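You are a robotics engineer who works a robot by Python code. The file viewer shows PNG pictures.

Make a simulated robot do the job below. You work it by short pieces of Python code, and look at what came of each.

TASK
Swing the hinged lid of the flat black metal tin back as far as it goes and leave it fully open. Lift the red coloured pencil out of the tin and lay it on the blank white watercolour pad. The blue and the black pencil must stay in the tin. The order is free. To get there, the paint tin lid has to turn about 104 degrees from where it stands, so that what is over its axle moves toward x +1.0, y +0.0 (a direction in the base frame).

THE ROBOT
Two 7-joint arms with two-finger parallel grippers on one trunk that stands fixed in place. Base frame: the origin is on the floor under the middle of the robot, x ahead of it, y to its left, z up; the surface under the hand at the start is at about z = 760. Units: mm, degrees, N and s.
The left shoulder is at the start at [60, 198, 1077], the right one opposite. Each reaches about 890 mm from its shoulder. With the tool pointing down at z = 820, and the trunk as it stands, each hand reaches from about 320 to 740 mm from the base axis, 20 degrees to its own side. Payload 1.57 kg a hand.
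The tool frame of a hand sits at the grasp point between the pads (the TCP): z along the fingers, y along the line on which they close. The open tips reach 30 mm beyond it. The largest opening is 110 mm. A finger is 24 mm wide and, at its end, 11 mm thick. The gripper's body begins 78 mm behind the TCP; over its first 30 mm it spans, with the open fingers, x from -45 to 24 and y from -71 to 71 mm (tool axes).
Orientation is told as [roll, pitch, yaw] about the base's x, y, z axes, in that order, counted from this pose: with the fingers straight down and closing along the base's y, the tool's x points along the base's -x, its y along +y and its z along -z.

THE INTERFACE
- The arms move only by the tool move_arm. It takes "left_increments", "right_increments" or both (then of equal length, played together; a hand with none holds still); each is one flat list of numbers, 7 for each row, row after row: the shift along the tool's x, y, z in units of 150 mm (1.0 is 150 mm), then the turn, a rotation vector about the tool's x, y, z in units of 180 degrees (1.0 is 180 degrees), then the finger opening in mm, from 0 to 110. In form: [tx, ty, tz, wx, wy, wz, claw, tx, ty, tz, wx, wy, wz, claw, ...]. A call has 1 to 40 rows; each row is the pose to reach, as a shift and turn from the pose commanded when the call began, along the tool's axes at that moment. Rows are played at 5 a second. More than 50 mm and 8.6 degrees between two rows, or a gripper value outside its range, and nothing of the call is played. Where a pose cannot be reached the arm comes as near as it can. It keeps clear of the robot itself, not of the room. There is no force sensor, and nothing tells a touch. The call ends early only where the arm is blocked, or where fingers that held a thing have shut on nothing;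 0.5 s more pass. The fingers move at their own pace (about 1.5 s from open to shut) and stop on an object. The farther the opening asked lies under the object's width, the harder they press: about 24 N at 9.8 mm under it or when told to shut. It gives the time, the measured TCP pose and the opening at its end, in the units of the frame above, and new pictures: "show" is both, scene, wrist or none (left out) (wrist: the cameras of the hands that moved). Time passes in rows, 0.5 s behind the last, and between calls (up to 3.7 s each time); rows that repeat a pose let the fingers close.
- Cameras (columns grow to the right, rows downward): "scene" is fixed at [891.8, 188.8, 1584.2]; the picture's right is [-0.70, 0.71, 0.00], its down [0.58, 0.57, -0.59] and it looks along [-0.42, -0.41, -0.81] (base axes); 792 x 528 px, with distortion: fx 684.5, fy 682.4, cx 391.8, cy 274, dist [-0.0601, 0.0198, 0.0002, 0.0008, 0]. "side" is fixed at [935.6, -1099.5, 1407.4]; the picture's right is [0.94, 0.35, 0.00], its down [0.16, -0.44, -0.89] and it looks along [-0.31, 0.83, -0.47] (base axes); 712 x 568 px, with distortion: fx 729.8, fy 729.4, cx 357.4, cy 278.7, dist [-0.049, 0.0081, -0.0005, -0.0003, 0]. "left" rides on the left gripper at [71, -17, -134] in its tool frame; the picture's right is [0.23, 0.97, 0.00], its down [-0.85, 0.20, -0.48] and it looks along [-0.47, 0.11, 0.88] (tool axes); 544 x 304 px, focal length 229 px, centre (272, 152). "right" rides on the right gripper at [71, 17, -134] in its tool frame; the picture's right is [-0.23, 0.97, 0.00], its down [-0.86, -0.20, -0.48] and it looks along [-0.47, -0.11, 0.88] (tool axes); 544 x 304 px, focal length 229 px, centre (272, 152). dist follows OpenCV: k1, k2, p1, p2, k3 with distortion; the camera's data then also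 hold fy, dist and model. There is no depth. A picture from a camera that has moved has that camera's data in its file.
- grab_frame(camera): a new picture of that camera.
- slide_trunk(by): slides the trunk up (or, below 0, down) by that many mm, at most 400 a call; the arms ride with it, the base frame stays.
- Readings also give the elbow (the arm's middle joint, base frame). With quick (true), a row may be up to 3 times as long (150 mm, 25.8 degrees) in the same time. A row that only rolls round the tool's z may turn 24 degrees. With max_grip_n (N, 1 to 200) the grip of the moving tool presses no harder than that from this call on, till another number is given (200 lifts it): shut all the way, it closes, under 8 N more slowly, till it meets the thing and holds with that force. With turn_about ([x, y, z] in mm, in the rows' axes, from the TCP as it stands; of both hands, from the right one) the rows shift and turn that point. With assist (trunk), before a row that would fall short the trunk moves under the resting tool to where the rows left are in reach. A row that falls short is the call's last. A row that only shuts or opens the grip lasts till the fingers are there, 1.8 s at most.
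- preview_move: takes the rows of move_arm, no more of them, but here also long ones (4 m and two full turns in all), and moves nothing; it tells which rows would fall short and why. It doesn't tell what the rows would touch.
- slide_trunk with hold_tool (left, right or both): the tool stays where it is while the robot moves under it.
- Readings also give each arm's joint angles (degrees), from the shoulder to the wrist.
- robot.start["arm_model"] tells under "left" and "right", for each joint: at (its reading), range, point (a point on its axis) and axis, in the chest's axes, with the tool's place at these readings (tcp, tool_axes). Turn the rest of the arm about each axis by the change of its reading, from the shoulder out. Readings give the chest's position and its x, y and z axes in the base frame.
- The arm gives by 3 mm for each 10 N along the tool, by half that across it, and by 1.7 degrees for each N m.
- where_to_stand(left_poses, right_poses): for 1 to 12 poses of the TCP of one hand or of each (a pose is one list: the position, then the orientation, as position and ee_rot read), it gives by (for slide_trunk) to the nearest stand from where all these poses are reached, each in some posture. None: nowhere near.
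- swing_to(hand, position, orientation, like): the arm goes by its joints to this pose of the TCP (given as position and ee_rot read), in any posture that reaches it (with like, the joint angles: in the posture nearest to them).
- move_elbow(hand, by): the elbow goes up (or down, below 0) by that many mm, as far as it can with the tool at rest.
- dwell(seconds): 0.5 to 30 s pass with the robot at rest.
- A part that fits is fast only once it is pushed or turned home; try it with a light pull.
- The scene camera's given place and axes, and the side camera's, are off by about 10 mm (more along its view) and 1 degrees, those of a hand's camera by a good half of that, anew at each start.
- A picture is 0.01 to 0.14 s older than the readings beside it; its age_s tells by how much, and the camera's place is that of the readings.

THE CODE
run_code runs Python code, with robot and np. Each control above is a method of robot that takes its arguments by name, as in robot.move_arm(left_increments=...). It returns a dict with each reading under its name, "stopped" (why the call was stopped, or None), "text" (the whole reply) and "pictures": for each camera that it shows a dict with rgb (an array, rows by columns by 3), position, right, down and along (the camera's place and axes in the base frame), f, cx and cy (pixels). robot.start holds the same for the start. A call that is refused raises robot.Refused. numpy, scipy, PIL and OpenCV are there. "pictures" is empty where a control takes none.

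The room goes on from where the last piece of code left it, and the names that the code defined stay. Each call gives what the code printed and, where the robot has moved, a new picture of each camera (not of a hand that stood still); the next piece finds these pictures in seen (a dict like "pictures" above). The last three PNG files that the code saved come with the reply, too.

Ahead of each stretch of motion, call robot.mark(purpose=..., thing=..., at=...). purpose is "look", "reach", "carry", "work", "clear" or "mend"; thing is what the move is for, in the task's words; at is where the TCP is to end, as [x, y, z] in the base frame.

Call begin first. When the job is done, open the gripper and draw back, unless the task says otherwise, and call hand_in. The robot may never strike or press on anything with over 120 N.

Request:
begin()

```text
The code runs in /workdir/runs/start0.
time: 0.0
left_position: [569.2, 118.1, 1060.6]
left_ee_rot: [-0.1, 0.1, -0.1]
left_gripper_width: 110.1
left_joint angles: [-34.9, 35.3, -28.7, 72.3, -3.5, 79.5, 11.1]
left_elbow: [236.6, 182.3, 1333.1]
right_position: [466.6, -285.0, 1095.8]
right_ee_rot: [0.1, 0.0, 0.0]
right_gripper_width: 109.8
right_joint angles: [-40.0, 8.1, -42.8, 94.4, -14.8, 79.1, 0.3]
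right_elbow: [130.1, -276.4, 1366.5]
trunk travel left (down, up): [-525.0, 65.0]
chest position: [1.4, 0.1, 1077.7]
chest axes: [[1.0, -0.0002, -0.0018], [0.0002, 1.0, 0.0005], [0.0018, -0.0005, 1.0]]
at 0 s; pictures: scene, right, left, side
```

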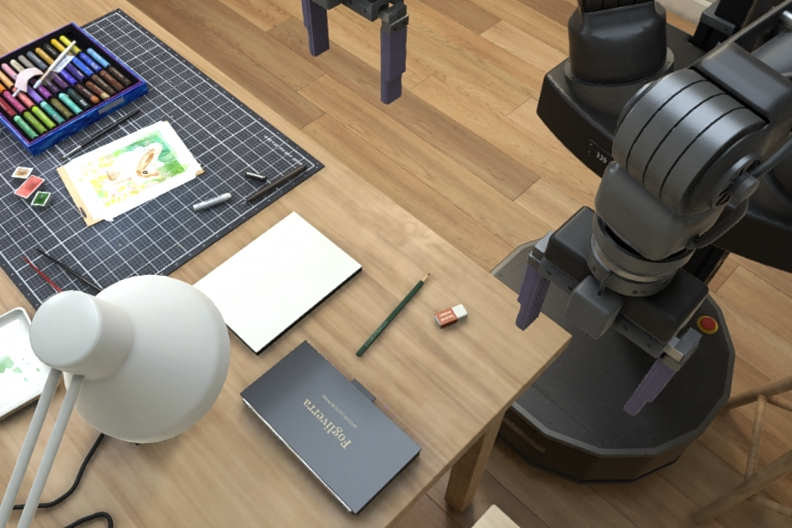

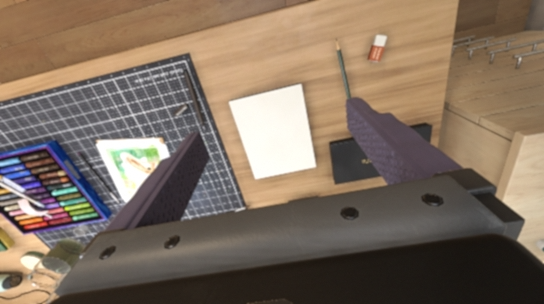

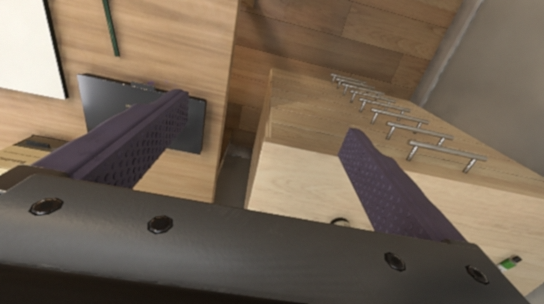

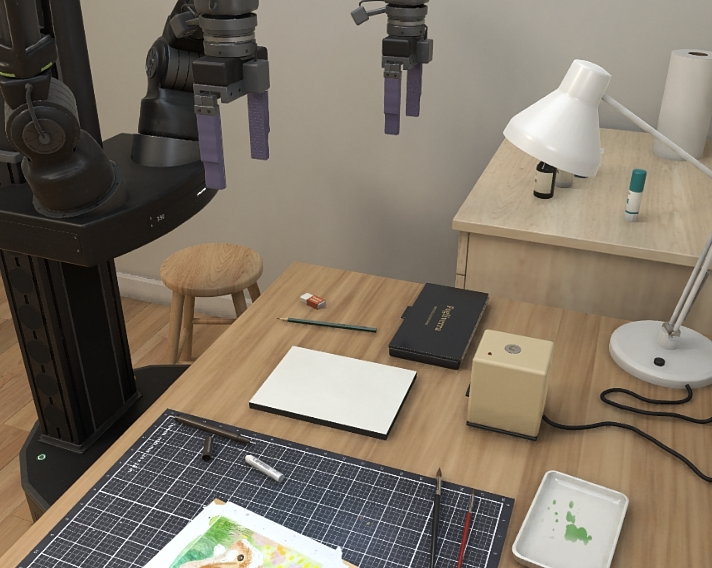

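```python
import numpy as np, cv2
from PIL import Image
S=robot.start
for k,v in S.items():
    if k!='pictures': print(k, v)
for c,p in S['pictures'].items():
    print(c,{k:(v if k!='rgb' else v.shape) for k,v in p.items()})
def crop(p,box,s,name):
    im=Image.fromarray(p['rgb'] if isinstance(p,dict) else p).crop(box)
    im=im.resize((im.width*s,im.height*s),Image.BICUBIC); im.save(name)
P0=S['pictures']
crop(P0['scene'],(220,320,440,528),5,'a.png')
crop(P0['side'],(370,270,510,385),8,'b.png')
crop(P0['left'],(60,50,230,170),6,'c.png')
```

```text
stopped None
text time: 0.0
left_position: [569.2, 118.1, 1060.6]
left_ee_rot: [-0.1, 0.1, -0.1]
left_gripper_width: 110.1
left_joint angles: [-34.9, 35.3, -28.7, 72.3, -3.5, 79.5, 11.1]
left_elbow: [236.6, 182.3, 1333.1]
right_position: [466.6, -285.0, 1095.8]
right_ee_rot: [0.1, 0.0, 0.0]
right_gripper_width: 109.8
right_joint angles: [-40.0, 8.1, -42.8, 94.4, -14.8, 79.1, 0.3]
right_elbow: [130.1, -276.4, 1366.5]
trunk travel left (down, up): [-525.0, 65.0]
chest position: [1.4, 0.1, 1077.7]
chest axes: [[1.0, -0.0002, -0.0018], [0.0002, 1.0, 0.0005], [0.0018, -0.0005, 1.0]]
time 0.0
left_position [569.2, 118.1, 1060.6]
left_ee_rot [-0.1, 0.1, -0.1]
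left_gripper_width 110.1
left_joint angles [-34.9, 35.3, -28.7, 72.3, -3.5, 79.5, 11.1]
left_elbow [236.6, 182.3, 1333.1]
right_position [466.6, -285.0, 1095.8]
right_ee_rot [0.1, 0.0, 0.0]
right_gripper_width 109.8
right_joint angles [-40.0, 8.1, -42.8, 94.4, -14.8, 79.1, 0.3]
right_elbow [130.1, -276.4, 1366.5]
trunk travel left (down, up) [-525.0, 65.0]
chest position [1.4, 0.1, 1077.7]
chest axes [[1.0, -0.0002, -0.0018], [0.0002, 1.0, 0.0005], [0.0018, -0.0005, 1.0]]
arm_model {'left': {'at': [-34.94, 35.34, -28.74, 72.32, -3.55, 79.47, 11.05], 'range': [[-129.0, 129.0], [-84.0, 118.0], [-147.0, 147.0], [2.0, 147.0], [-164.0, 164.0], [-81.0, 81.0], [-172.0, 172.0]], 'point': [[58.4, 143.9, -150.3], [58.1, 198.9, 0.3], [101.8, 196.1, 81.6], [234.8, 182.5, 254.6], [345.1, 163.3, 270.7], [565.0, 120.2, 229.7], [565.2, 120.0, 159.7]], 'axis': [[-0.0016, 0.3433, 0.9392], [0.5732, 0.7699, -0.2804], [-0.4726, 0.0311, -0.8807], [0.1807, 0.9816, -0.0623], [-0.9653, 0.1891, 0.18], [0.192, 0.9814, -0.0014], [-0.0025, 0.002, 1.0]], 'slides': [False, False, False, False, False, False, False], 'tcp': [565.6, 119.7, -13.3], 'tool_axes': [[-1.0, 0.0003, -0.0025], [0.0003, 1.0, -0.002], [0.0025, -0.002, -1.0]]}, 'right': {'at': [-40.04, 8.08, -42.82, 94.42, -14.79, 79.05, 0.27], 'range': [[-129.0, 129.0], [-84.0, 118.0], [-147.0, 147.0], [2.0, 147.0], [-164.0, 164.0], [-81.0, 81.0], [-172.0, 172.0]], 'point': [[58.4, -143.0, -150.2], [58.1, -197.9, 0.4], [67.9, -221.4, 89.3], [126.6, -276.7, 292.4], [238.4, -285.4, 306.7], [462.2, -284.3, 264.0], [462.4, -284.3, 194.0]], 'axis': [[0.0016, 0.3425, -0.9395], [-0.6438, 0.7193, 0.2611], [0.1059, -0.2542, 0.9614], [0.043, 0.967, 0.2509], [0.9823, 0.0049, -0.1871], [-0.0049, 1.0, 0.0002], [0.0029, 0.0002, -1.0]], 'slides': [False, False,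 False, False, False, False, False], 'tcp': [462.9, -284.2, 21.0], 'tool_axes': [[-1.0, -0.0002, -0.0029], [-0.0002, 1.0, 0.0002], [0.0029, 0.0002, -1.0]]}}
scene {'position': array([ 891.8,  188.8, 1584.2]), 'right': array([-0.6996,  0.7146,  0.    ]), 'down': array([ 0.5775,  0.5654, -0.5889]), 'along': array([-0.4208, -0.412 , -0.8082]), 'f': 684.5, 'cx': 391.8, 'cy': 274.0, 'fy': 682.4, 'dist': array([-0.0601,  0.0198,  0.0002,  0.0008,  0.    ]), 'model': 'radial', 'age_s': 0.111, 'rgb': (528, 792, 3)}
right {'position': array([ 394.2, -268.2, 1231. ]), 'right': array([ 2.256e-01,  9.742e-01, -1.000e-04]), 'down': array([ 0.8561, -0.1982,  0.4773]), 'along': array([ 0.465 , -0.1077, -0.8788]), 'f': 229.2, 'cx': 272.0, 'cy': 152.0, 'age_s': 0.049, 'rgb': (304, 544, 3)}
left {'position': array([ 499.1,  103.1, 1194.6]), 'right': array([-2.270e-01,  9.739e-01, -9.000e-04]), 'down': array([0.855 , 0.1996, 0.4788]), 'along': array([ 0.4664,  0.1079, -0.878 ]), 'f': 229.2, 'cx': 272.0, 'cy': 152.0, 'age_s': 0.039, 'rgb': (304, 544, 3)}
side {'position': array([  935.6, -1099.5,  1407.4]), 'right': array([0.9364, 0.3511, 0.    ]), 'down': array([ 0.1634, -0.4359, -0.885 ]), 'along': array([-0.3107,  0.8287, -0.4655]), 'f': 729.8, 'cx': 357.4, 'cy': 278.7, 'fy': 729.4, 'dist': array([-0.049 ,  0.0081, -0.0005, -0.0003,  0.    ]), 'model': 'radial', 'age_s': 0.068, 'rgb': (568, 712, 3)}
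at 0 s; pictures: a.png, b.png, c.png
```

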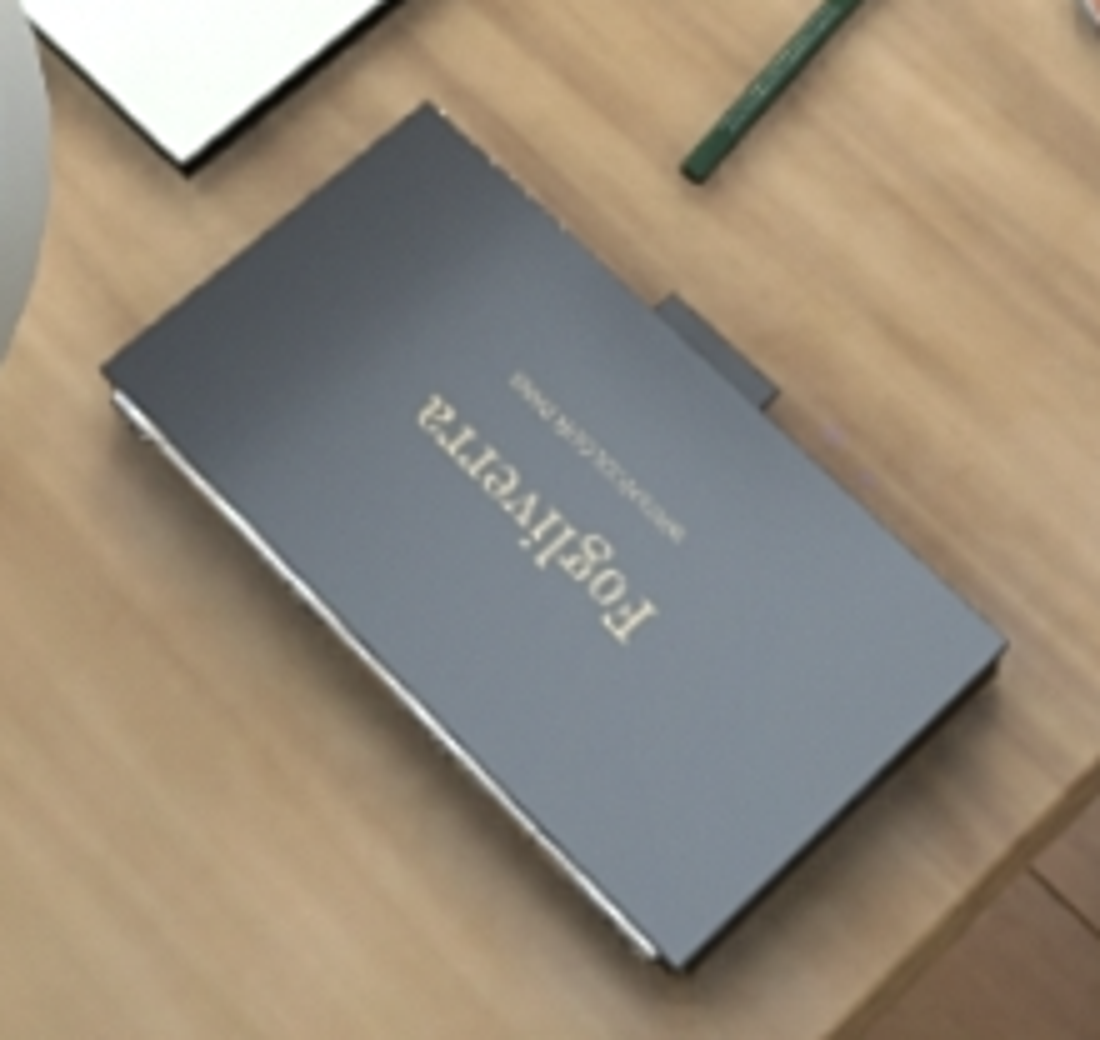

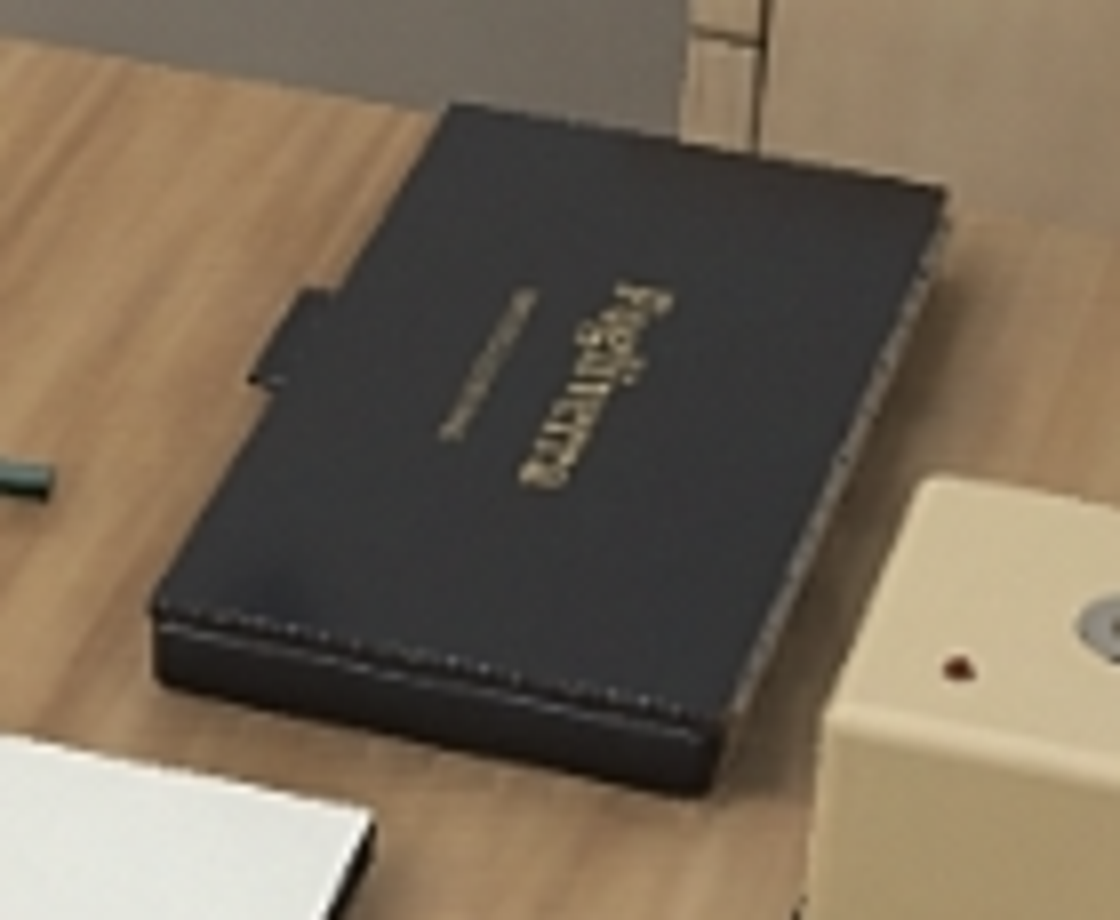

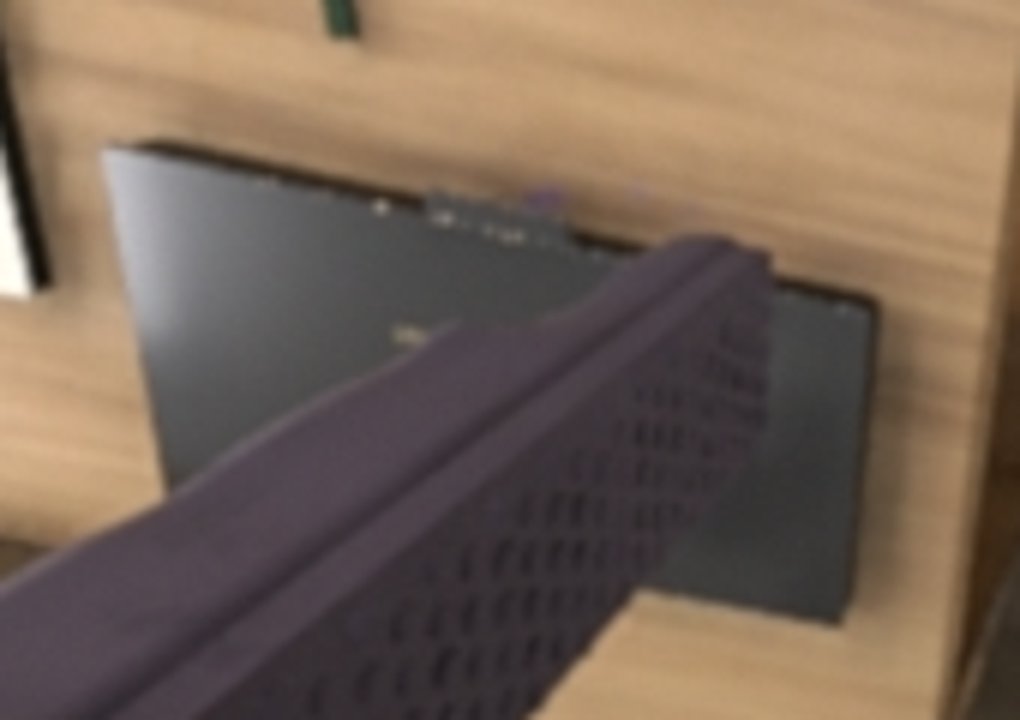

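```python
crop(P0['right'],(215,20,465,200),5,'a.png')
crop(P0['side'],(235,250,495,450),5,'b.png')
crop(P0['scene'],(180,190,480,380),4,'c.png')
```

```text
at 0 s; pictures: a.png, b.png, c.png
```

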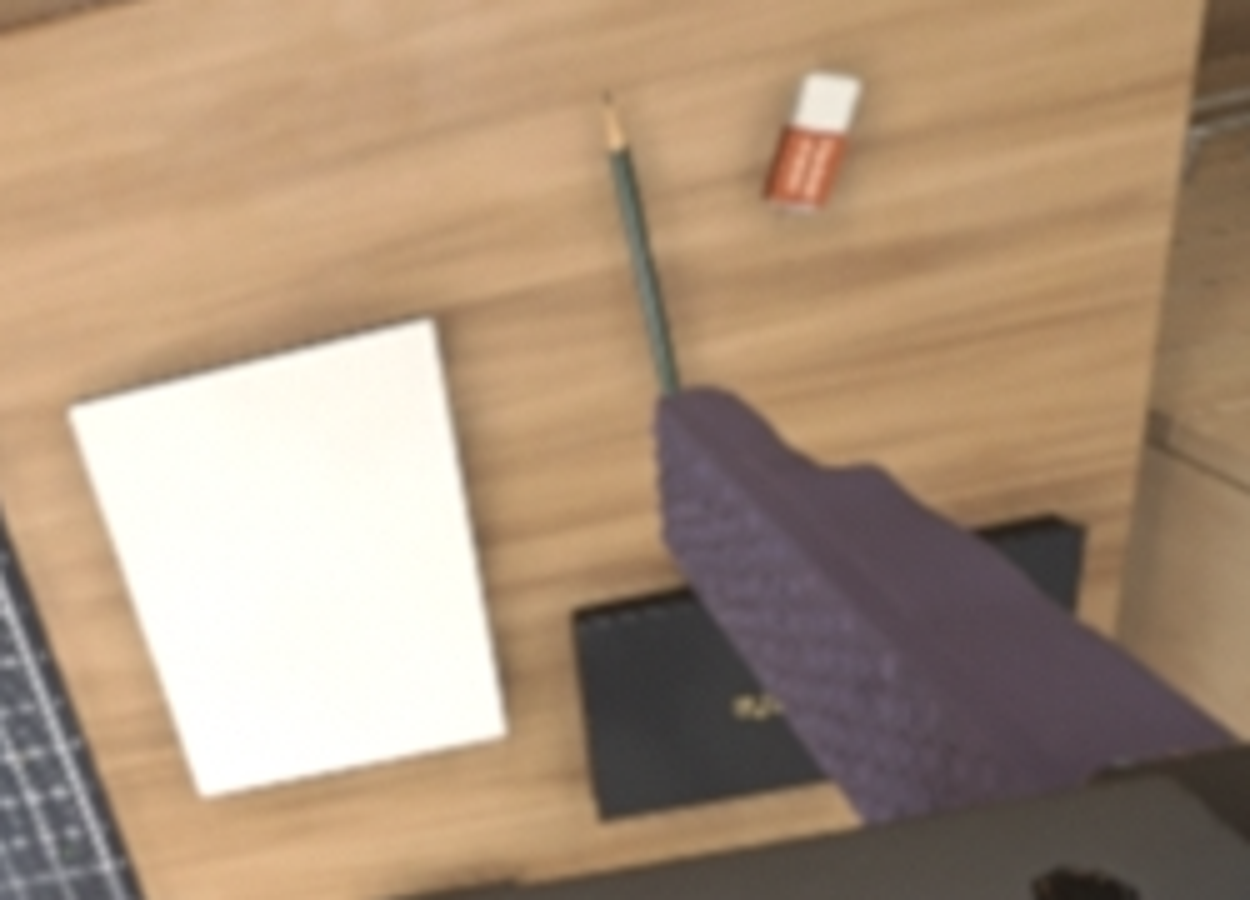

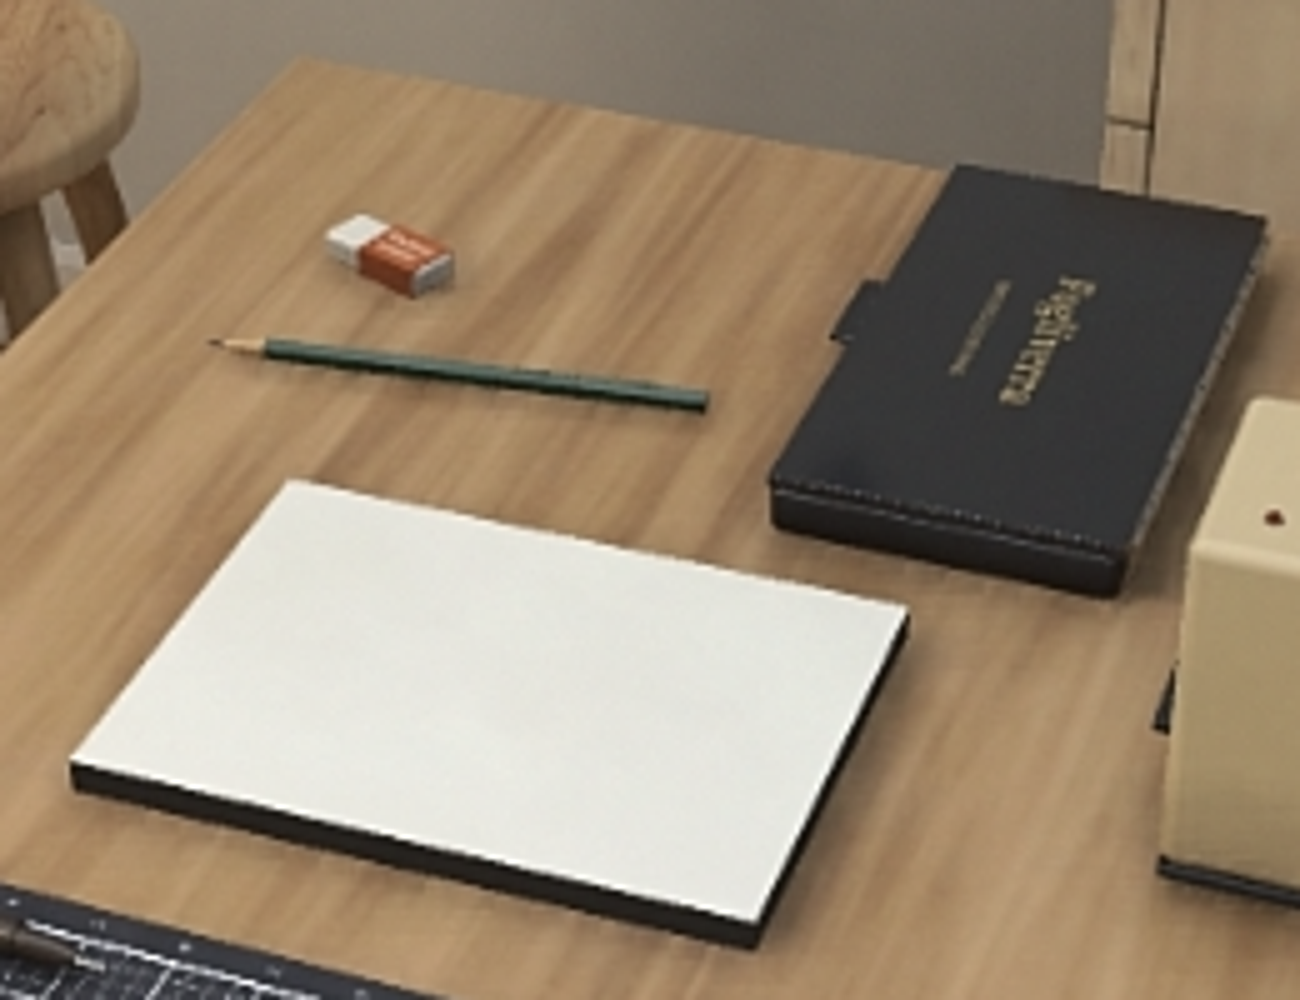

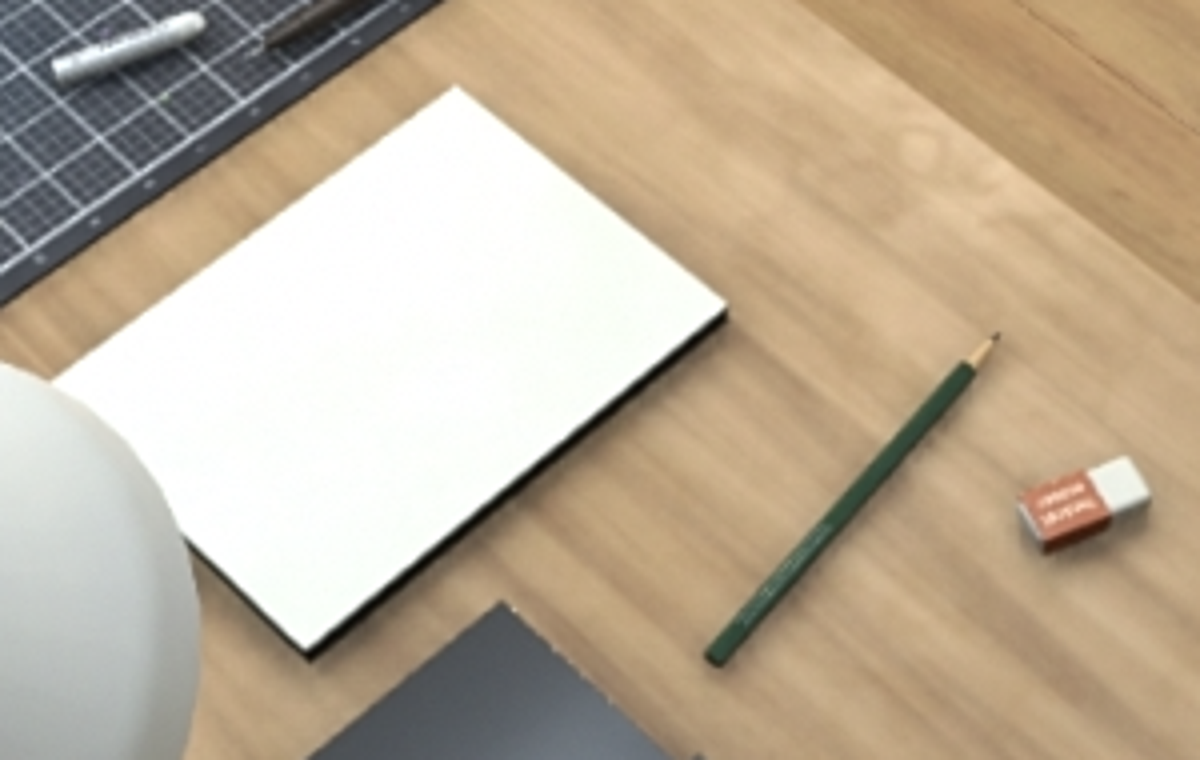

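```python
crop(P0['left'],(0,0,272,180),5,'a.png')
crop(P0['side'],(170,0,450,200),5,'b.png')
crop(P0['scene'],(490,220,730,430),5,'c.png')
```

```text
at 0 s; pictures: a.png, b.png, c.png
```

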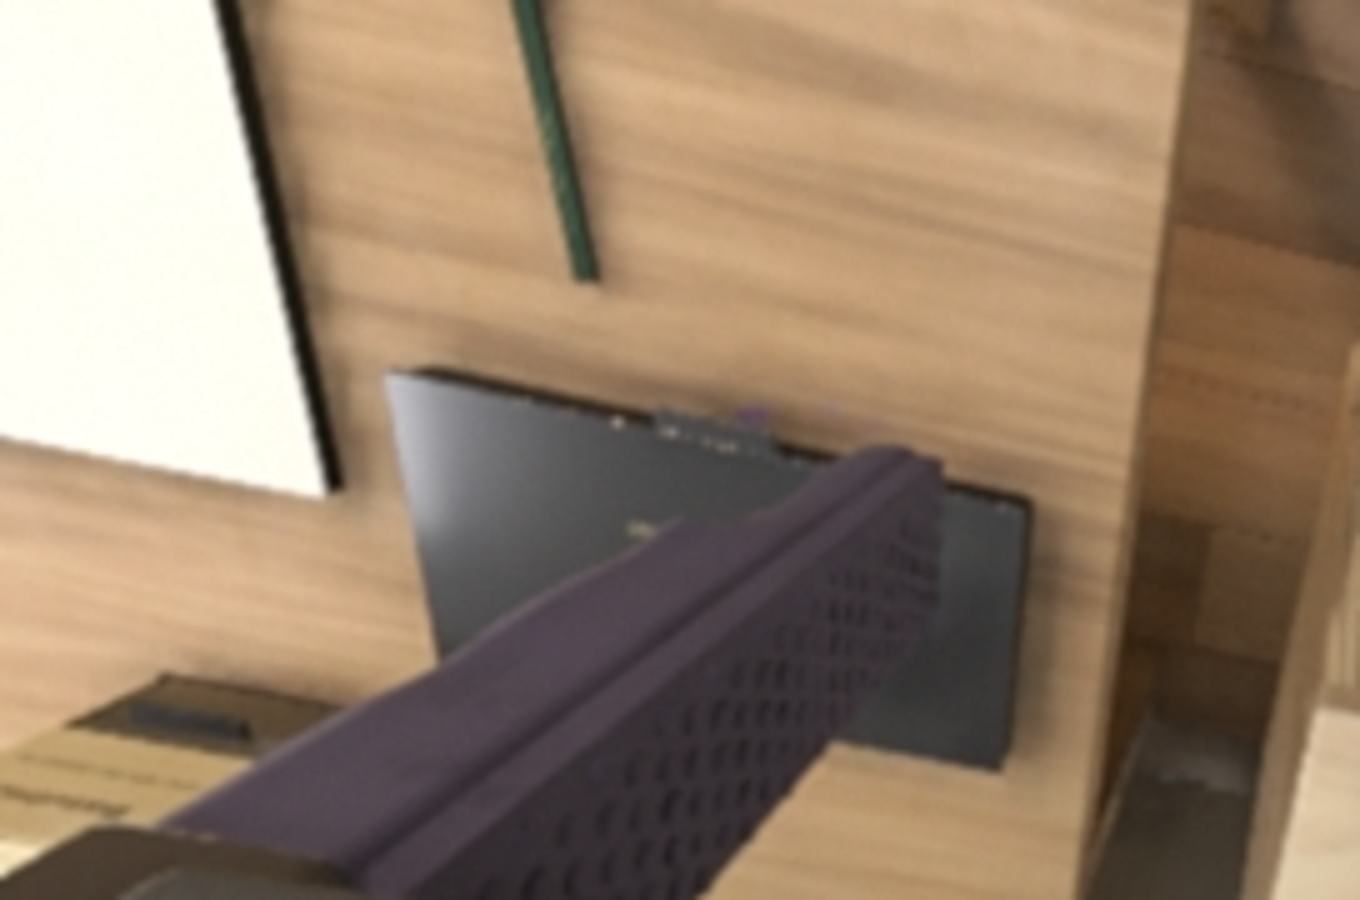

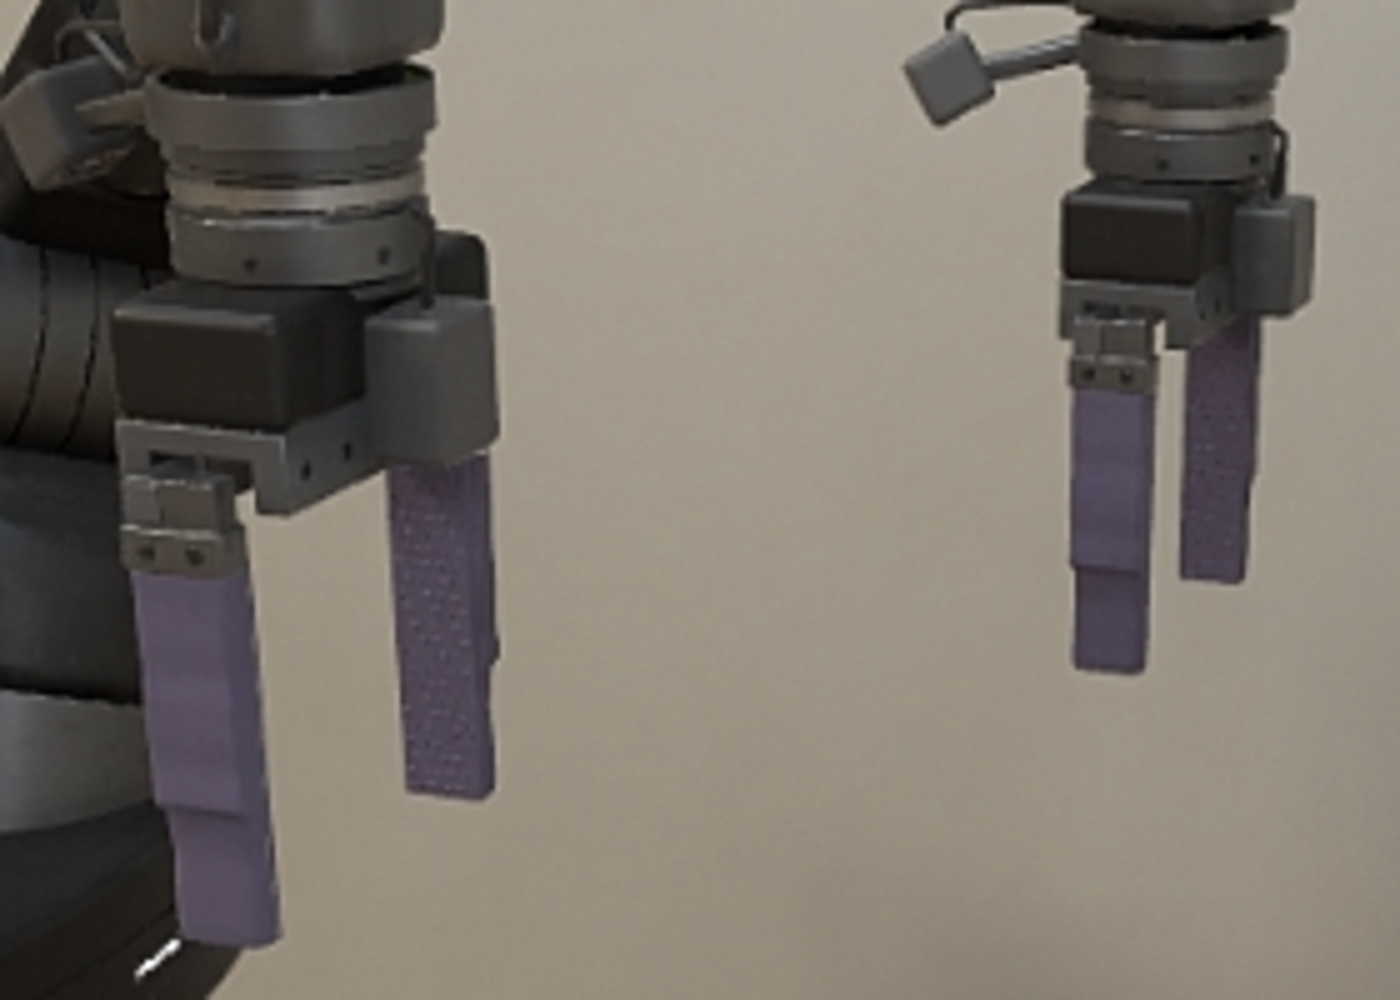

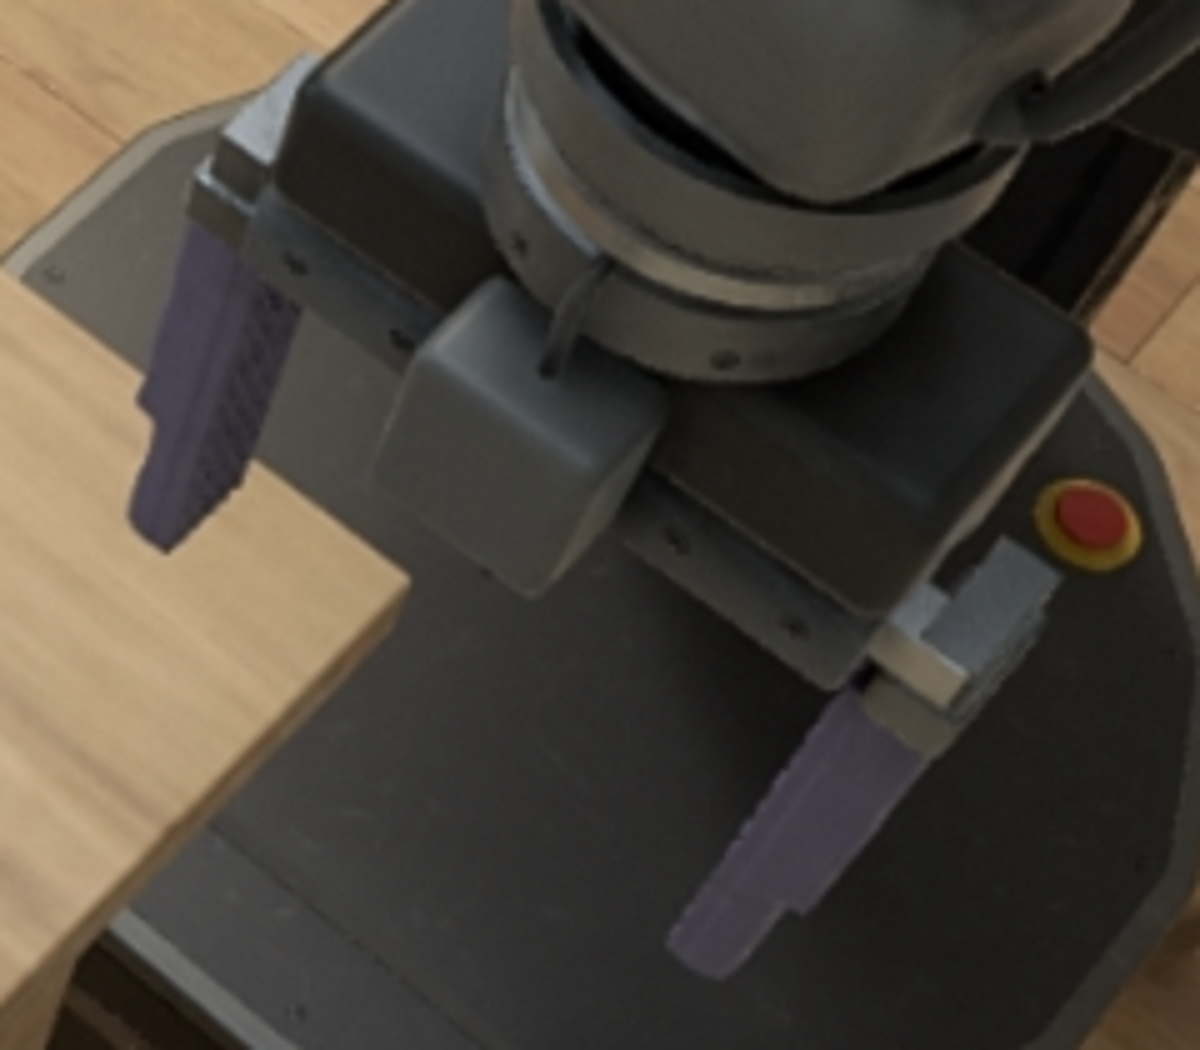

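```python
crop(P0['scene'],(290,0,420,115),8,'a.png')
crop(P0['left'],(150,70,400,200),5,'b.png')
crop(P0['right'],(160,80,410,200),5,'c.png')
```

```text
at 0 s; pictures: a.png, b.png, c.png
```

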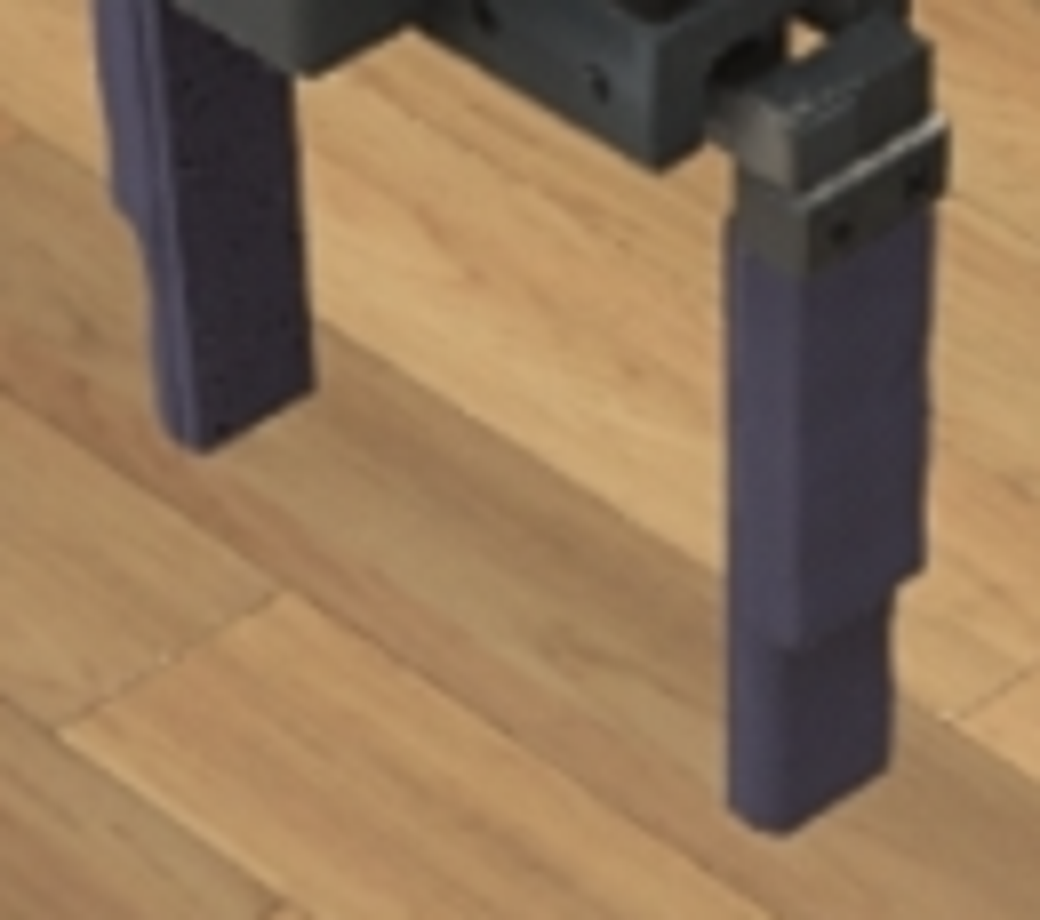

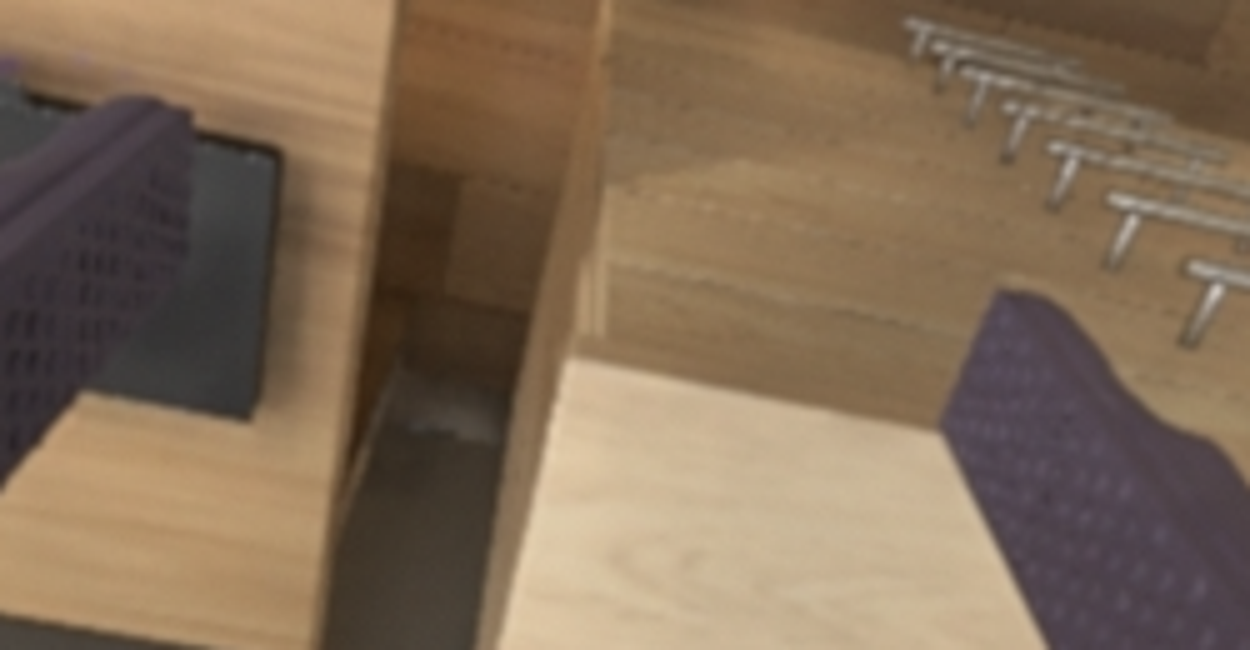

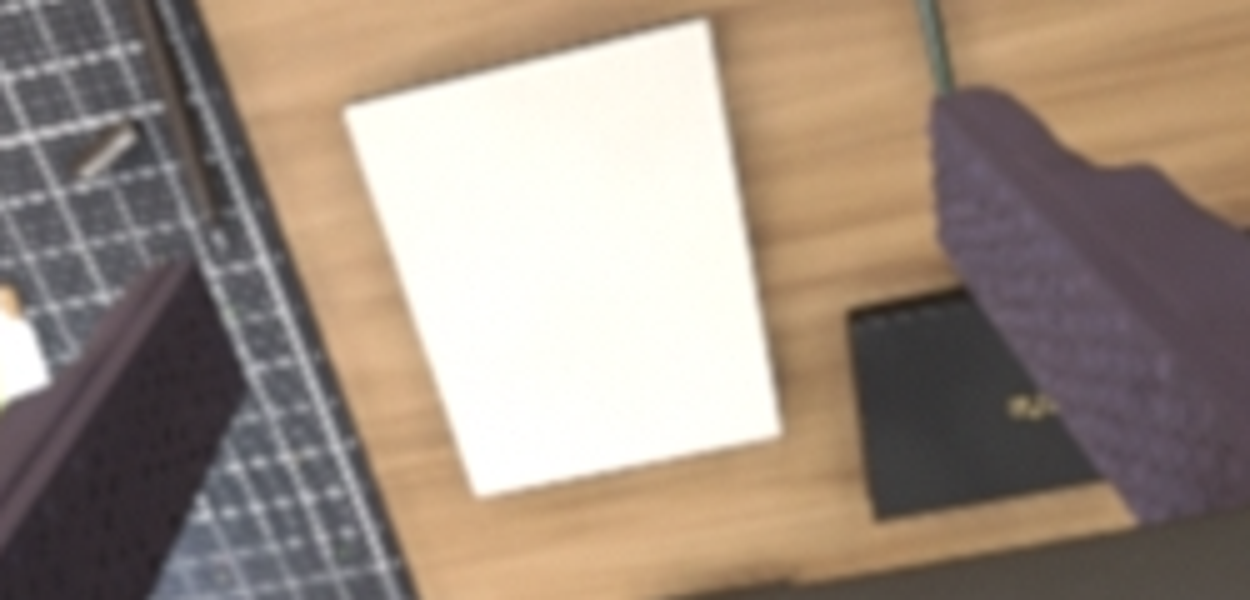

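```python
from scipy.spatial.transform import Rotation as Ro
from scipy.optimize import least_squares
np.set_printoptions(precision=1,suppress=True,linewidth=160)
R0=np.diag([-1.,1,-1])
def Rtool(rpy): return Ro.from_euler('xyz',rpy,degrees=True).as_matrix()@R0
def camR(p):
    M=np.array([p['right'],p['down'],p['along']]).T
    u,_,v=np.linalg.svd(M); return u@v
def proj(p,X,d=np.zeros(6)):
    R=camR(p); C=np.array(p['position'])+R@d[:3]; R=R@Ro.from_rotvec(np.radians(d[3:])).as_matrix()
    Y=(np.atleast_2d(X)-C)@R; x=Y[:,0]/Y[:,2]; y=Y[:,1]/Y[:,2]
    if 'dist' in p:
        k1,k2,p1,p2,k3=p['dist']; r=x*x+y*y; f=1+k1*r+k2*r*r+k3*r**3
        x,y=x*f+2*p1*x*y+p2*(r+2*x*x), y*f+p1*(r+2*y*y)+2*p2*x*y
    o=np.c_[p['f']*x+p['cx'],p.get('fy',p['f'])*y+p['cy']]
    return o[0] if np.ndim(X)==1 else o
def ray(p,uv,d=np.zeros(6)):
    R=camR(p); C=np.array(p['position'])+R@d[:3]; R=R@Ro.from_rotvec(np.radians(d[3:])).as_matrix()
    K=np.array([[p['f'],0,p['cx']],[0,p.get('fy',p['f']),p['cy']],[0,0,1]])
    xy=cv2.undistortPoints(np.array([[uv]],float),K,np.array(p.get('dist',np.zeros(5))))[0,0]
    v=R@np.r_[xy,1]; return C,v/np.linalg.norm(v)
def onz(p,uv,z,d=np.zeros(6)):
    C,v=ray(p,uv,d); return C+v*(z-C[2])/v[2]
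def c(x0,y0,s): return lambda u,v:(x0+u/s,y0+v/s)
sa=c(220,320,5); sb=c(370,270,8); lc=c(60,50,6); ra=c(215,20,5); sd=c(235,250,5); sc=c(180,190,4); la=c(0,0,5)
sf=c(170,0,5); scl=c(490,220,5); scr=c(290,0,8); lf=c(150,70,5); rf=c(160,80,5)
# observations: (camera name, picture, point name, uv)
OBS=[]
def add(cam,p,**k):
    for n,uv in k.items(): OBS.append((cam,p,n,np.array(uv)))
# lid corners: n=near(-x) f=far ; r = -y , l=+y
add('scene',P0['scene'],Lnr=sa(428,99),Lnl=sa(1010,645),Lfl=sa(680,968),Lfr=sa(100,371),Tr=sa(673,292),Tl=sa(780,392),
    Pnr=sc(456,85),Pnl=sc(728,303),Pfl=sc(308,652),tip=sc(999,333),end=sc(714,660),tc=scl(410,580))
add('side',P0['side'],Lnr=sb(150,603),Lnl=sb(452,102),Lfl=sb(947,187),Lfr=sb(724,716),Tr=sb(247,377),Tl=sb(303,288),
    Pnr=sd(70,760),Pnl=sd(290,480),Pfl=sd(909,607),Pfr=sd(757,922),tip=sd(207,342),end=sd(707,402),tc=sd(300,56),
    Bnr=sd(72,791),Bfr=sd(756,951))
add('left',P0['left'],Lnr=lc(103,150),Lnl=lc(872,312),Lfl=lc(842,625),Tr=lc(428,190),Tl=lc(568,218),Pfl=la(328,497),end=la(587,281))
add('right',P0['right'],Lnr=ra(574,625),Lfr=ra(601,820),Lnl=ra(1086,528),Pnr=ra(69,409),Pnl=ra(432,318),Pfl=ra(507,735),Pfr=ra(202,797),tip=ra(605,90))
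# known points: finger tips
KN=[]
def tp(r,h,v): return np.array(r[h+'_position'])+Rtool(r[h+'_ee_rot'])@np.array(v,float)
def addk(cam,p,X,uv,s=1.0): KN.append((cam,p,X,np.array(uv),s))
W=11.5
addk('scene',P0['scene'],tp(S,'right',[-W,-55,30]),scr(203,455)); addk('scene',P0['scene'],tp(S,'right',[W,-55,30]),scr(316,390))
addk('scene',P0['scene'],tp(S,'right',[-W,55,30]),scr(728,808))
addk('scene',P0['scene'],tp(S,'left',[-W,-55,30]),scl(167,553)); addk('scene',P0['scene'],tp(S,'left',[W,-55,30]),scl(241,482)); addk('scene',P0['scene'],tp(S,'left',[-W,55,30]),scl(666,945))
addk('side',P0['side'],tp(S,'right',[W,55,30]),sf(407,794)); addk('side',P0['side'],tp(S,'right',[-W,55,30]),sf(484,800))
addk('side',P0['side'],tp(S,'left',[W,55,30]),sf(1180,579)); addk('side',P0['side'],tp(S,'left',[-W,55,30]),sf(1241,584))
addk('side',P0['side'],tp(S,'left',[0,-65,30]),sf(1108,673)); addk('side',P0['side'],tp(S,'right',[0,-65,30]),sf(222,943))
addk('left',P0['left'],tp(S,'left',[W,-55,30]),lf(191,112),2); addk('left',P0['left'],tp(S,'left',[W,55,30]),lf(999,290),2); addk('left',P0['left'],tp(S,'left',[-W,55,30]),lf(940,425),2);addk('left',P0['left'],tp(S,'left',[-W,-55,30]),lf(187,255),2)
addk('right',P0['right'],tp(S,'right',[W,-55,30]),rf(192,257),2); addk('right',P0['right'],tp(S,'right',[-W,-55,30]),rf(248,388),2); addk('right',P0['right'],tp(S,'right',[W,55,30]),rf(932,99),2); addk('right',P0['right'],tp(S,'right',[-W,55,30]),rf(940,243),2)
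CAMS=['scene','side','left','right']
def BA(verbose=True,extra=None):
    names=sorted({o[2] for o in OBS})
    X0=[]
    for n in names:
        o=[o for o in OBS if o[2]==n][0]; X0.append(onz(o[1],o[3],775))
    def unpack(x): return {c_:x[6*i:6*i+6] for i,c_ in enumerate(CAMS)},{n:x[24+3*i:27+3*i] for i,n in enumerate(names)}
    def res(x):
        D,X=unpack(x); r=[]
        for cam,p,n,uv in OBS: r+=list((proj(p,X[n],D[cam])-uv)/0.5)
        for cam,p,Y,uv,s in KN: r+=list((proj(p,Y,D[cam])-uv)/s)
        for c_ in CAMS:
            k=1 if c_ in('scene','side') else 0.55
            r+=list(D[c_]/(k*np.array([7,7,12,.7,.7,.7])))
        for g in (['Lnr','Lnl','Lfl','Lfr'],['Pnr','Pnl','Pfl','Pfr'],['Tr','Tl'],['tc','Bnr','Bfr']):
            for a in g[1:]: r.append((X[a][2]-X[g[0]][2])/0.3)
        r+=list((X['Bnr']-X['Pnr'])[:2]/.3)+list((X['Bfr']-X['Pfr'])[:2]/.3)
        r.append((X['tc'][2]-760)/5)
        if extra: r+=list(extra(X))
        return np.array(r)
    s=least_squares(res,np.r_[np.zeros(24),np.ravel(X0)])
    D,X=unpack(s.x); sd_=np.sqrt(np.diag(np.linalg.inv(s.jac.T@s.jac))); Ds,Xs=unpack(sd_)
    if verbose:
        print('cost',2*s.cost,len(s.fun)-len(s.x))
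        for k in D: print(k,np.round(D[k],2).tolist())
        for k in X: print(k,X[k],Xs[k])
        for cam,p,n,uv in OBS:
            e=proj(p,X[n],D[cam])-uv
            if np.abs(e).max()>0.8: print('res',cam,n,e)
        for cam,p,Y,uv,s_ in KN: print('kn',cam,proj(p,Y,D[cam])-uv,end=';')
    return D,X
D,X=BA()
```

```text
cost 48.01475930110753 93
scene [0.43, 12.48, -2.88, -0.94, 0.37, -0.65]
side [0.26, 3.32, 11.64, -0.54, 0.16, -0.03]
left [1.47, 2.18, 17.29, -0.36, -0.1, 0.25]
right [-1.53, 1.52, 4.8, -0.56, 0.14, -0.15]
Bfr [ 710.9 -383.3  759.5] [1.2 1.4 1.4]
Bnr [ 511.2 -386.6  759.4] [1.1 1.2 1.4]
Lfl [762.9  17.1 779.5] [1.  0.9 1.2]
Lfr [ 763.8 -195.9  779.4] [1.1 1.  1.2]
Lnl [652.5  17.3 779.5] [0.9 0.8 1.2]
Lnr [ 652.3 -197.1  779.5] [0.9 0.9 1.2]
Pfl [ 708.1 -233.1  769.6] [1.  1.  1.3]
Pfr [ 710.9 -383.4  769.7] [1.2 1.3 1.3]
Pnl [ 508.9 -237.   769.8] [1.  1.  1.3]
Pnr [ 511.3 -386.5  769.8] [1.1 1.1 1.3]
Tl [644.4 -70.4 778.5] [0.9 0.8 1.2]
Tr [ 644.6 -109.6  778.5] [0.9 0.9 1.2]
end [ 611.7 -137.8  762.7] [0.9 0.9 1.4]
tc [380.7  48.6 759.4] [1.4 1.3 1.4]
tip [ 444.1 -161.8  762.9] [1.1 1.  1.4]
res right Lfr [0.1 0.9]
kn scene [-0.1 -0.1];kn scene [ 0.1 -0.3];kn scene [-0.8 -0.8];kn scene [0.4 1. ];kn scene [0.8 0.3];kn scene [-0.8 -0.2];kn side [ 0.  -0.7];kn side [-0.6 -0. ];kn side [-0.  -0.1];kn side [-0.1  0.2];kn side [-0.  -0.1];kn side [0.3 0.1];kn left [ 1.7 -0.8];kn left [-1.6 -1.4];kn left [-1.4 -0.7];kn left [0.7 2.7];kn right [ 2.1 -0.1];kn right [ 1.3 -1.1];kn right [-1.5  0.2];kn right [-0.9  0.3];
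at 0 s; pictures: none, as the robot has not moved
```

```python
crop(P0['side'],(480,40,712,220),5,'a.png')
crop(P0['scene'],(10,260,250,470),5,'b.png')
crop(P0['side'],(375,330,475,380),12,'c.png')
def tri(lst):
    A=np.zeros((3,3)); b=np.zeros(3); rs=[]
    for cam,p,uv in lst:
        C,v=ray(p,uv,D[cam]); M=np.eye(3)-np.outer(v,v); A+=M; b+=M@C; rs.append((C,M))
    x=np.linalg.solve(A,b); return x,[round(float(np.linalg.norm(M@(x-C))),1) for C,M in rs]
print(tri([('scene',P0['scene'],(66,330)),('side',P0['side'],(592,67))]))
print(tri([('scene',P0['scene'],(148,360)),('side',P0['side'],(551,155))]))
for uv in [(467,424),(536,441)]: print(onz(P0['side'],uv,759.5,D['side']))
for z in (860,870,880):
    print(z,[onz(P0['side'],uv,z,D['side']) for uv in [(473,358),(547,373),(554,342),(485,329)]])
print('hinge',tri([('scene',P0['scene'],sa(116,394)),('side',P0['side'],sb(733,706))]),tri([('scene',P0['scene'],sa(655,955)),('side',P0['side'],sb(947,215))]))
```

```text
(array([ 886.5, -104.2, 1200.1]), [1.1, 1.1])
(array([ 850.1, -123.2, 1084.2]), [0.2, 0.2])
[ 802.9 -313.8  759.5]
[ 896.1 -316.5  759.5]
860 [array([ 800.7, -303. ,  860. ]), array([ 895.9, -303.3,  860. ]), array([ 895.1, -227.6,  860. ]), array([ 800.8, -227.6,  860. ])]
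870 [array([ 803.1, -317.6,  870. ]), array([ 896.5, -317.9,  870. ]), array([ 895.8, -243.6,  870. ]), array([ 803.3, -243.6,  870. ])]
880 [array([ 805.6, -332.3,  880. ]), array([ 897.2, -332.5,  880. ]), array([ 896.5, -259.6,  880. ]), array([ 805.7, -259.6,  880. ])]
hinge (array([ 764.6, -189.1,  777.6]), [0.0, 0.0]) (array([764.7,  10.3, 776.9]), [0.0, 0.0])
at 0 s; pictures: a.png, b.png, c.png
```

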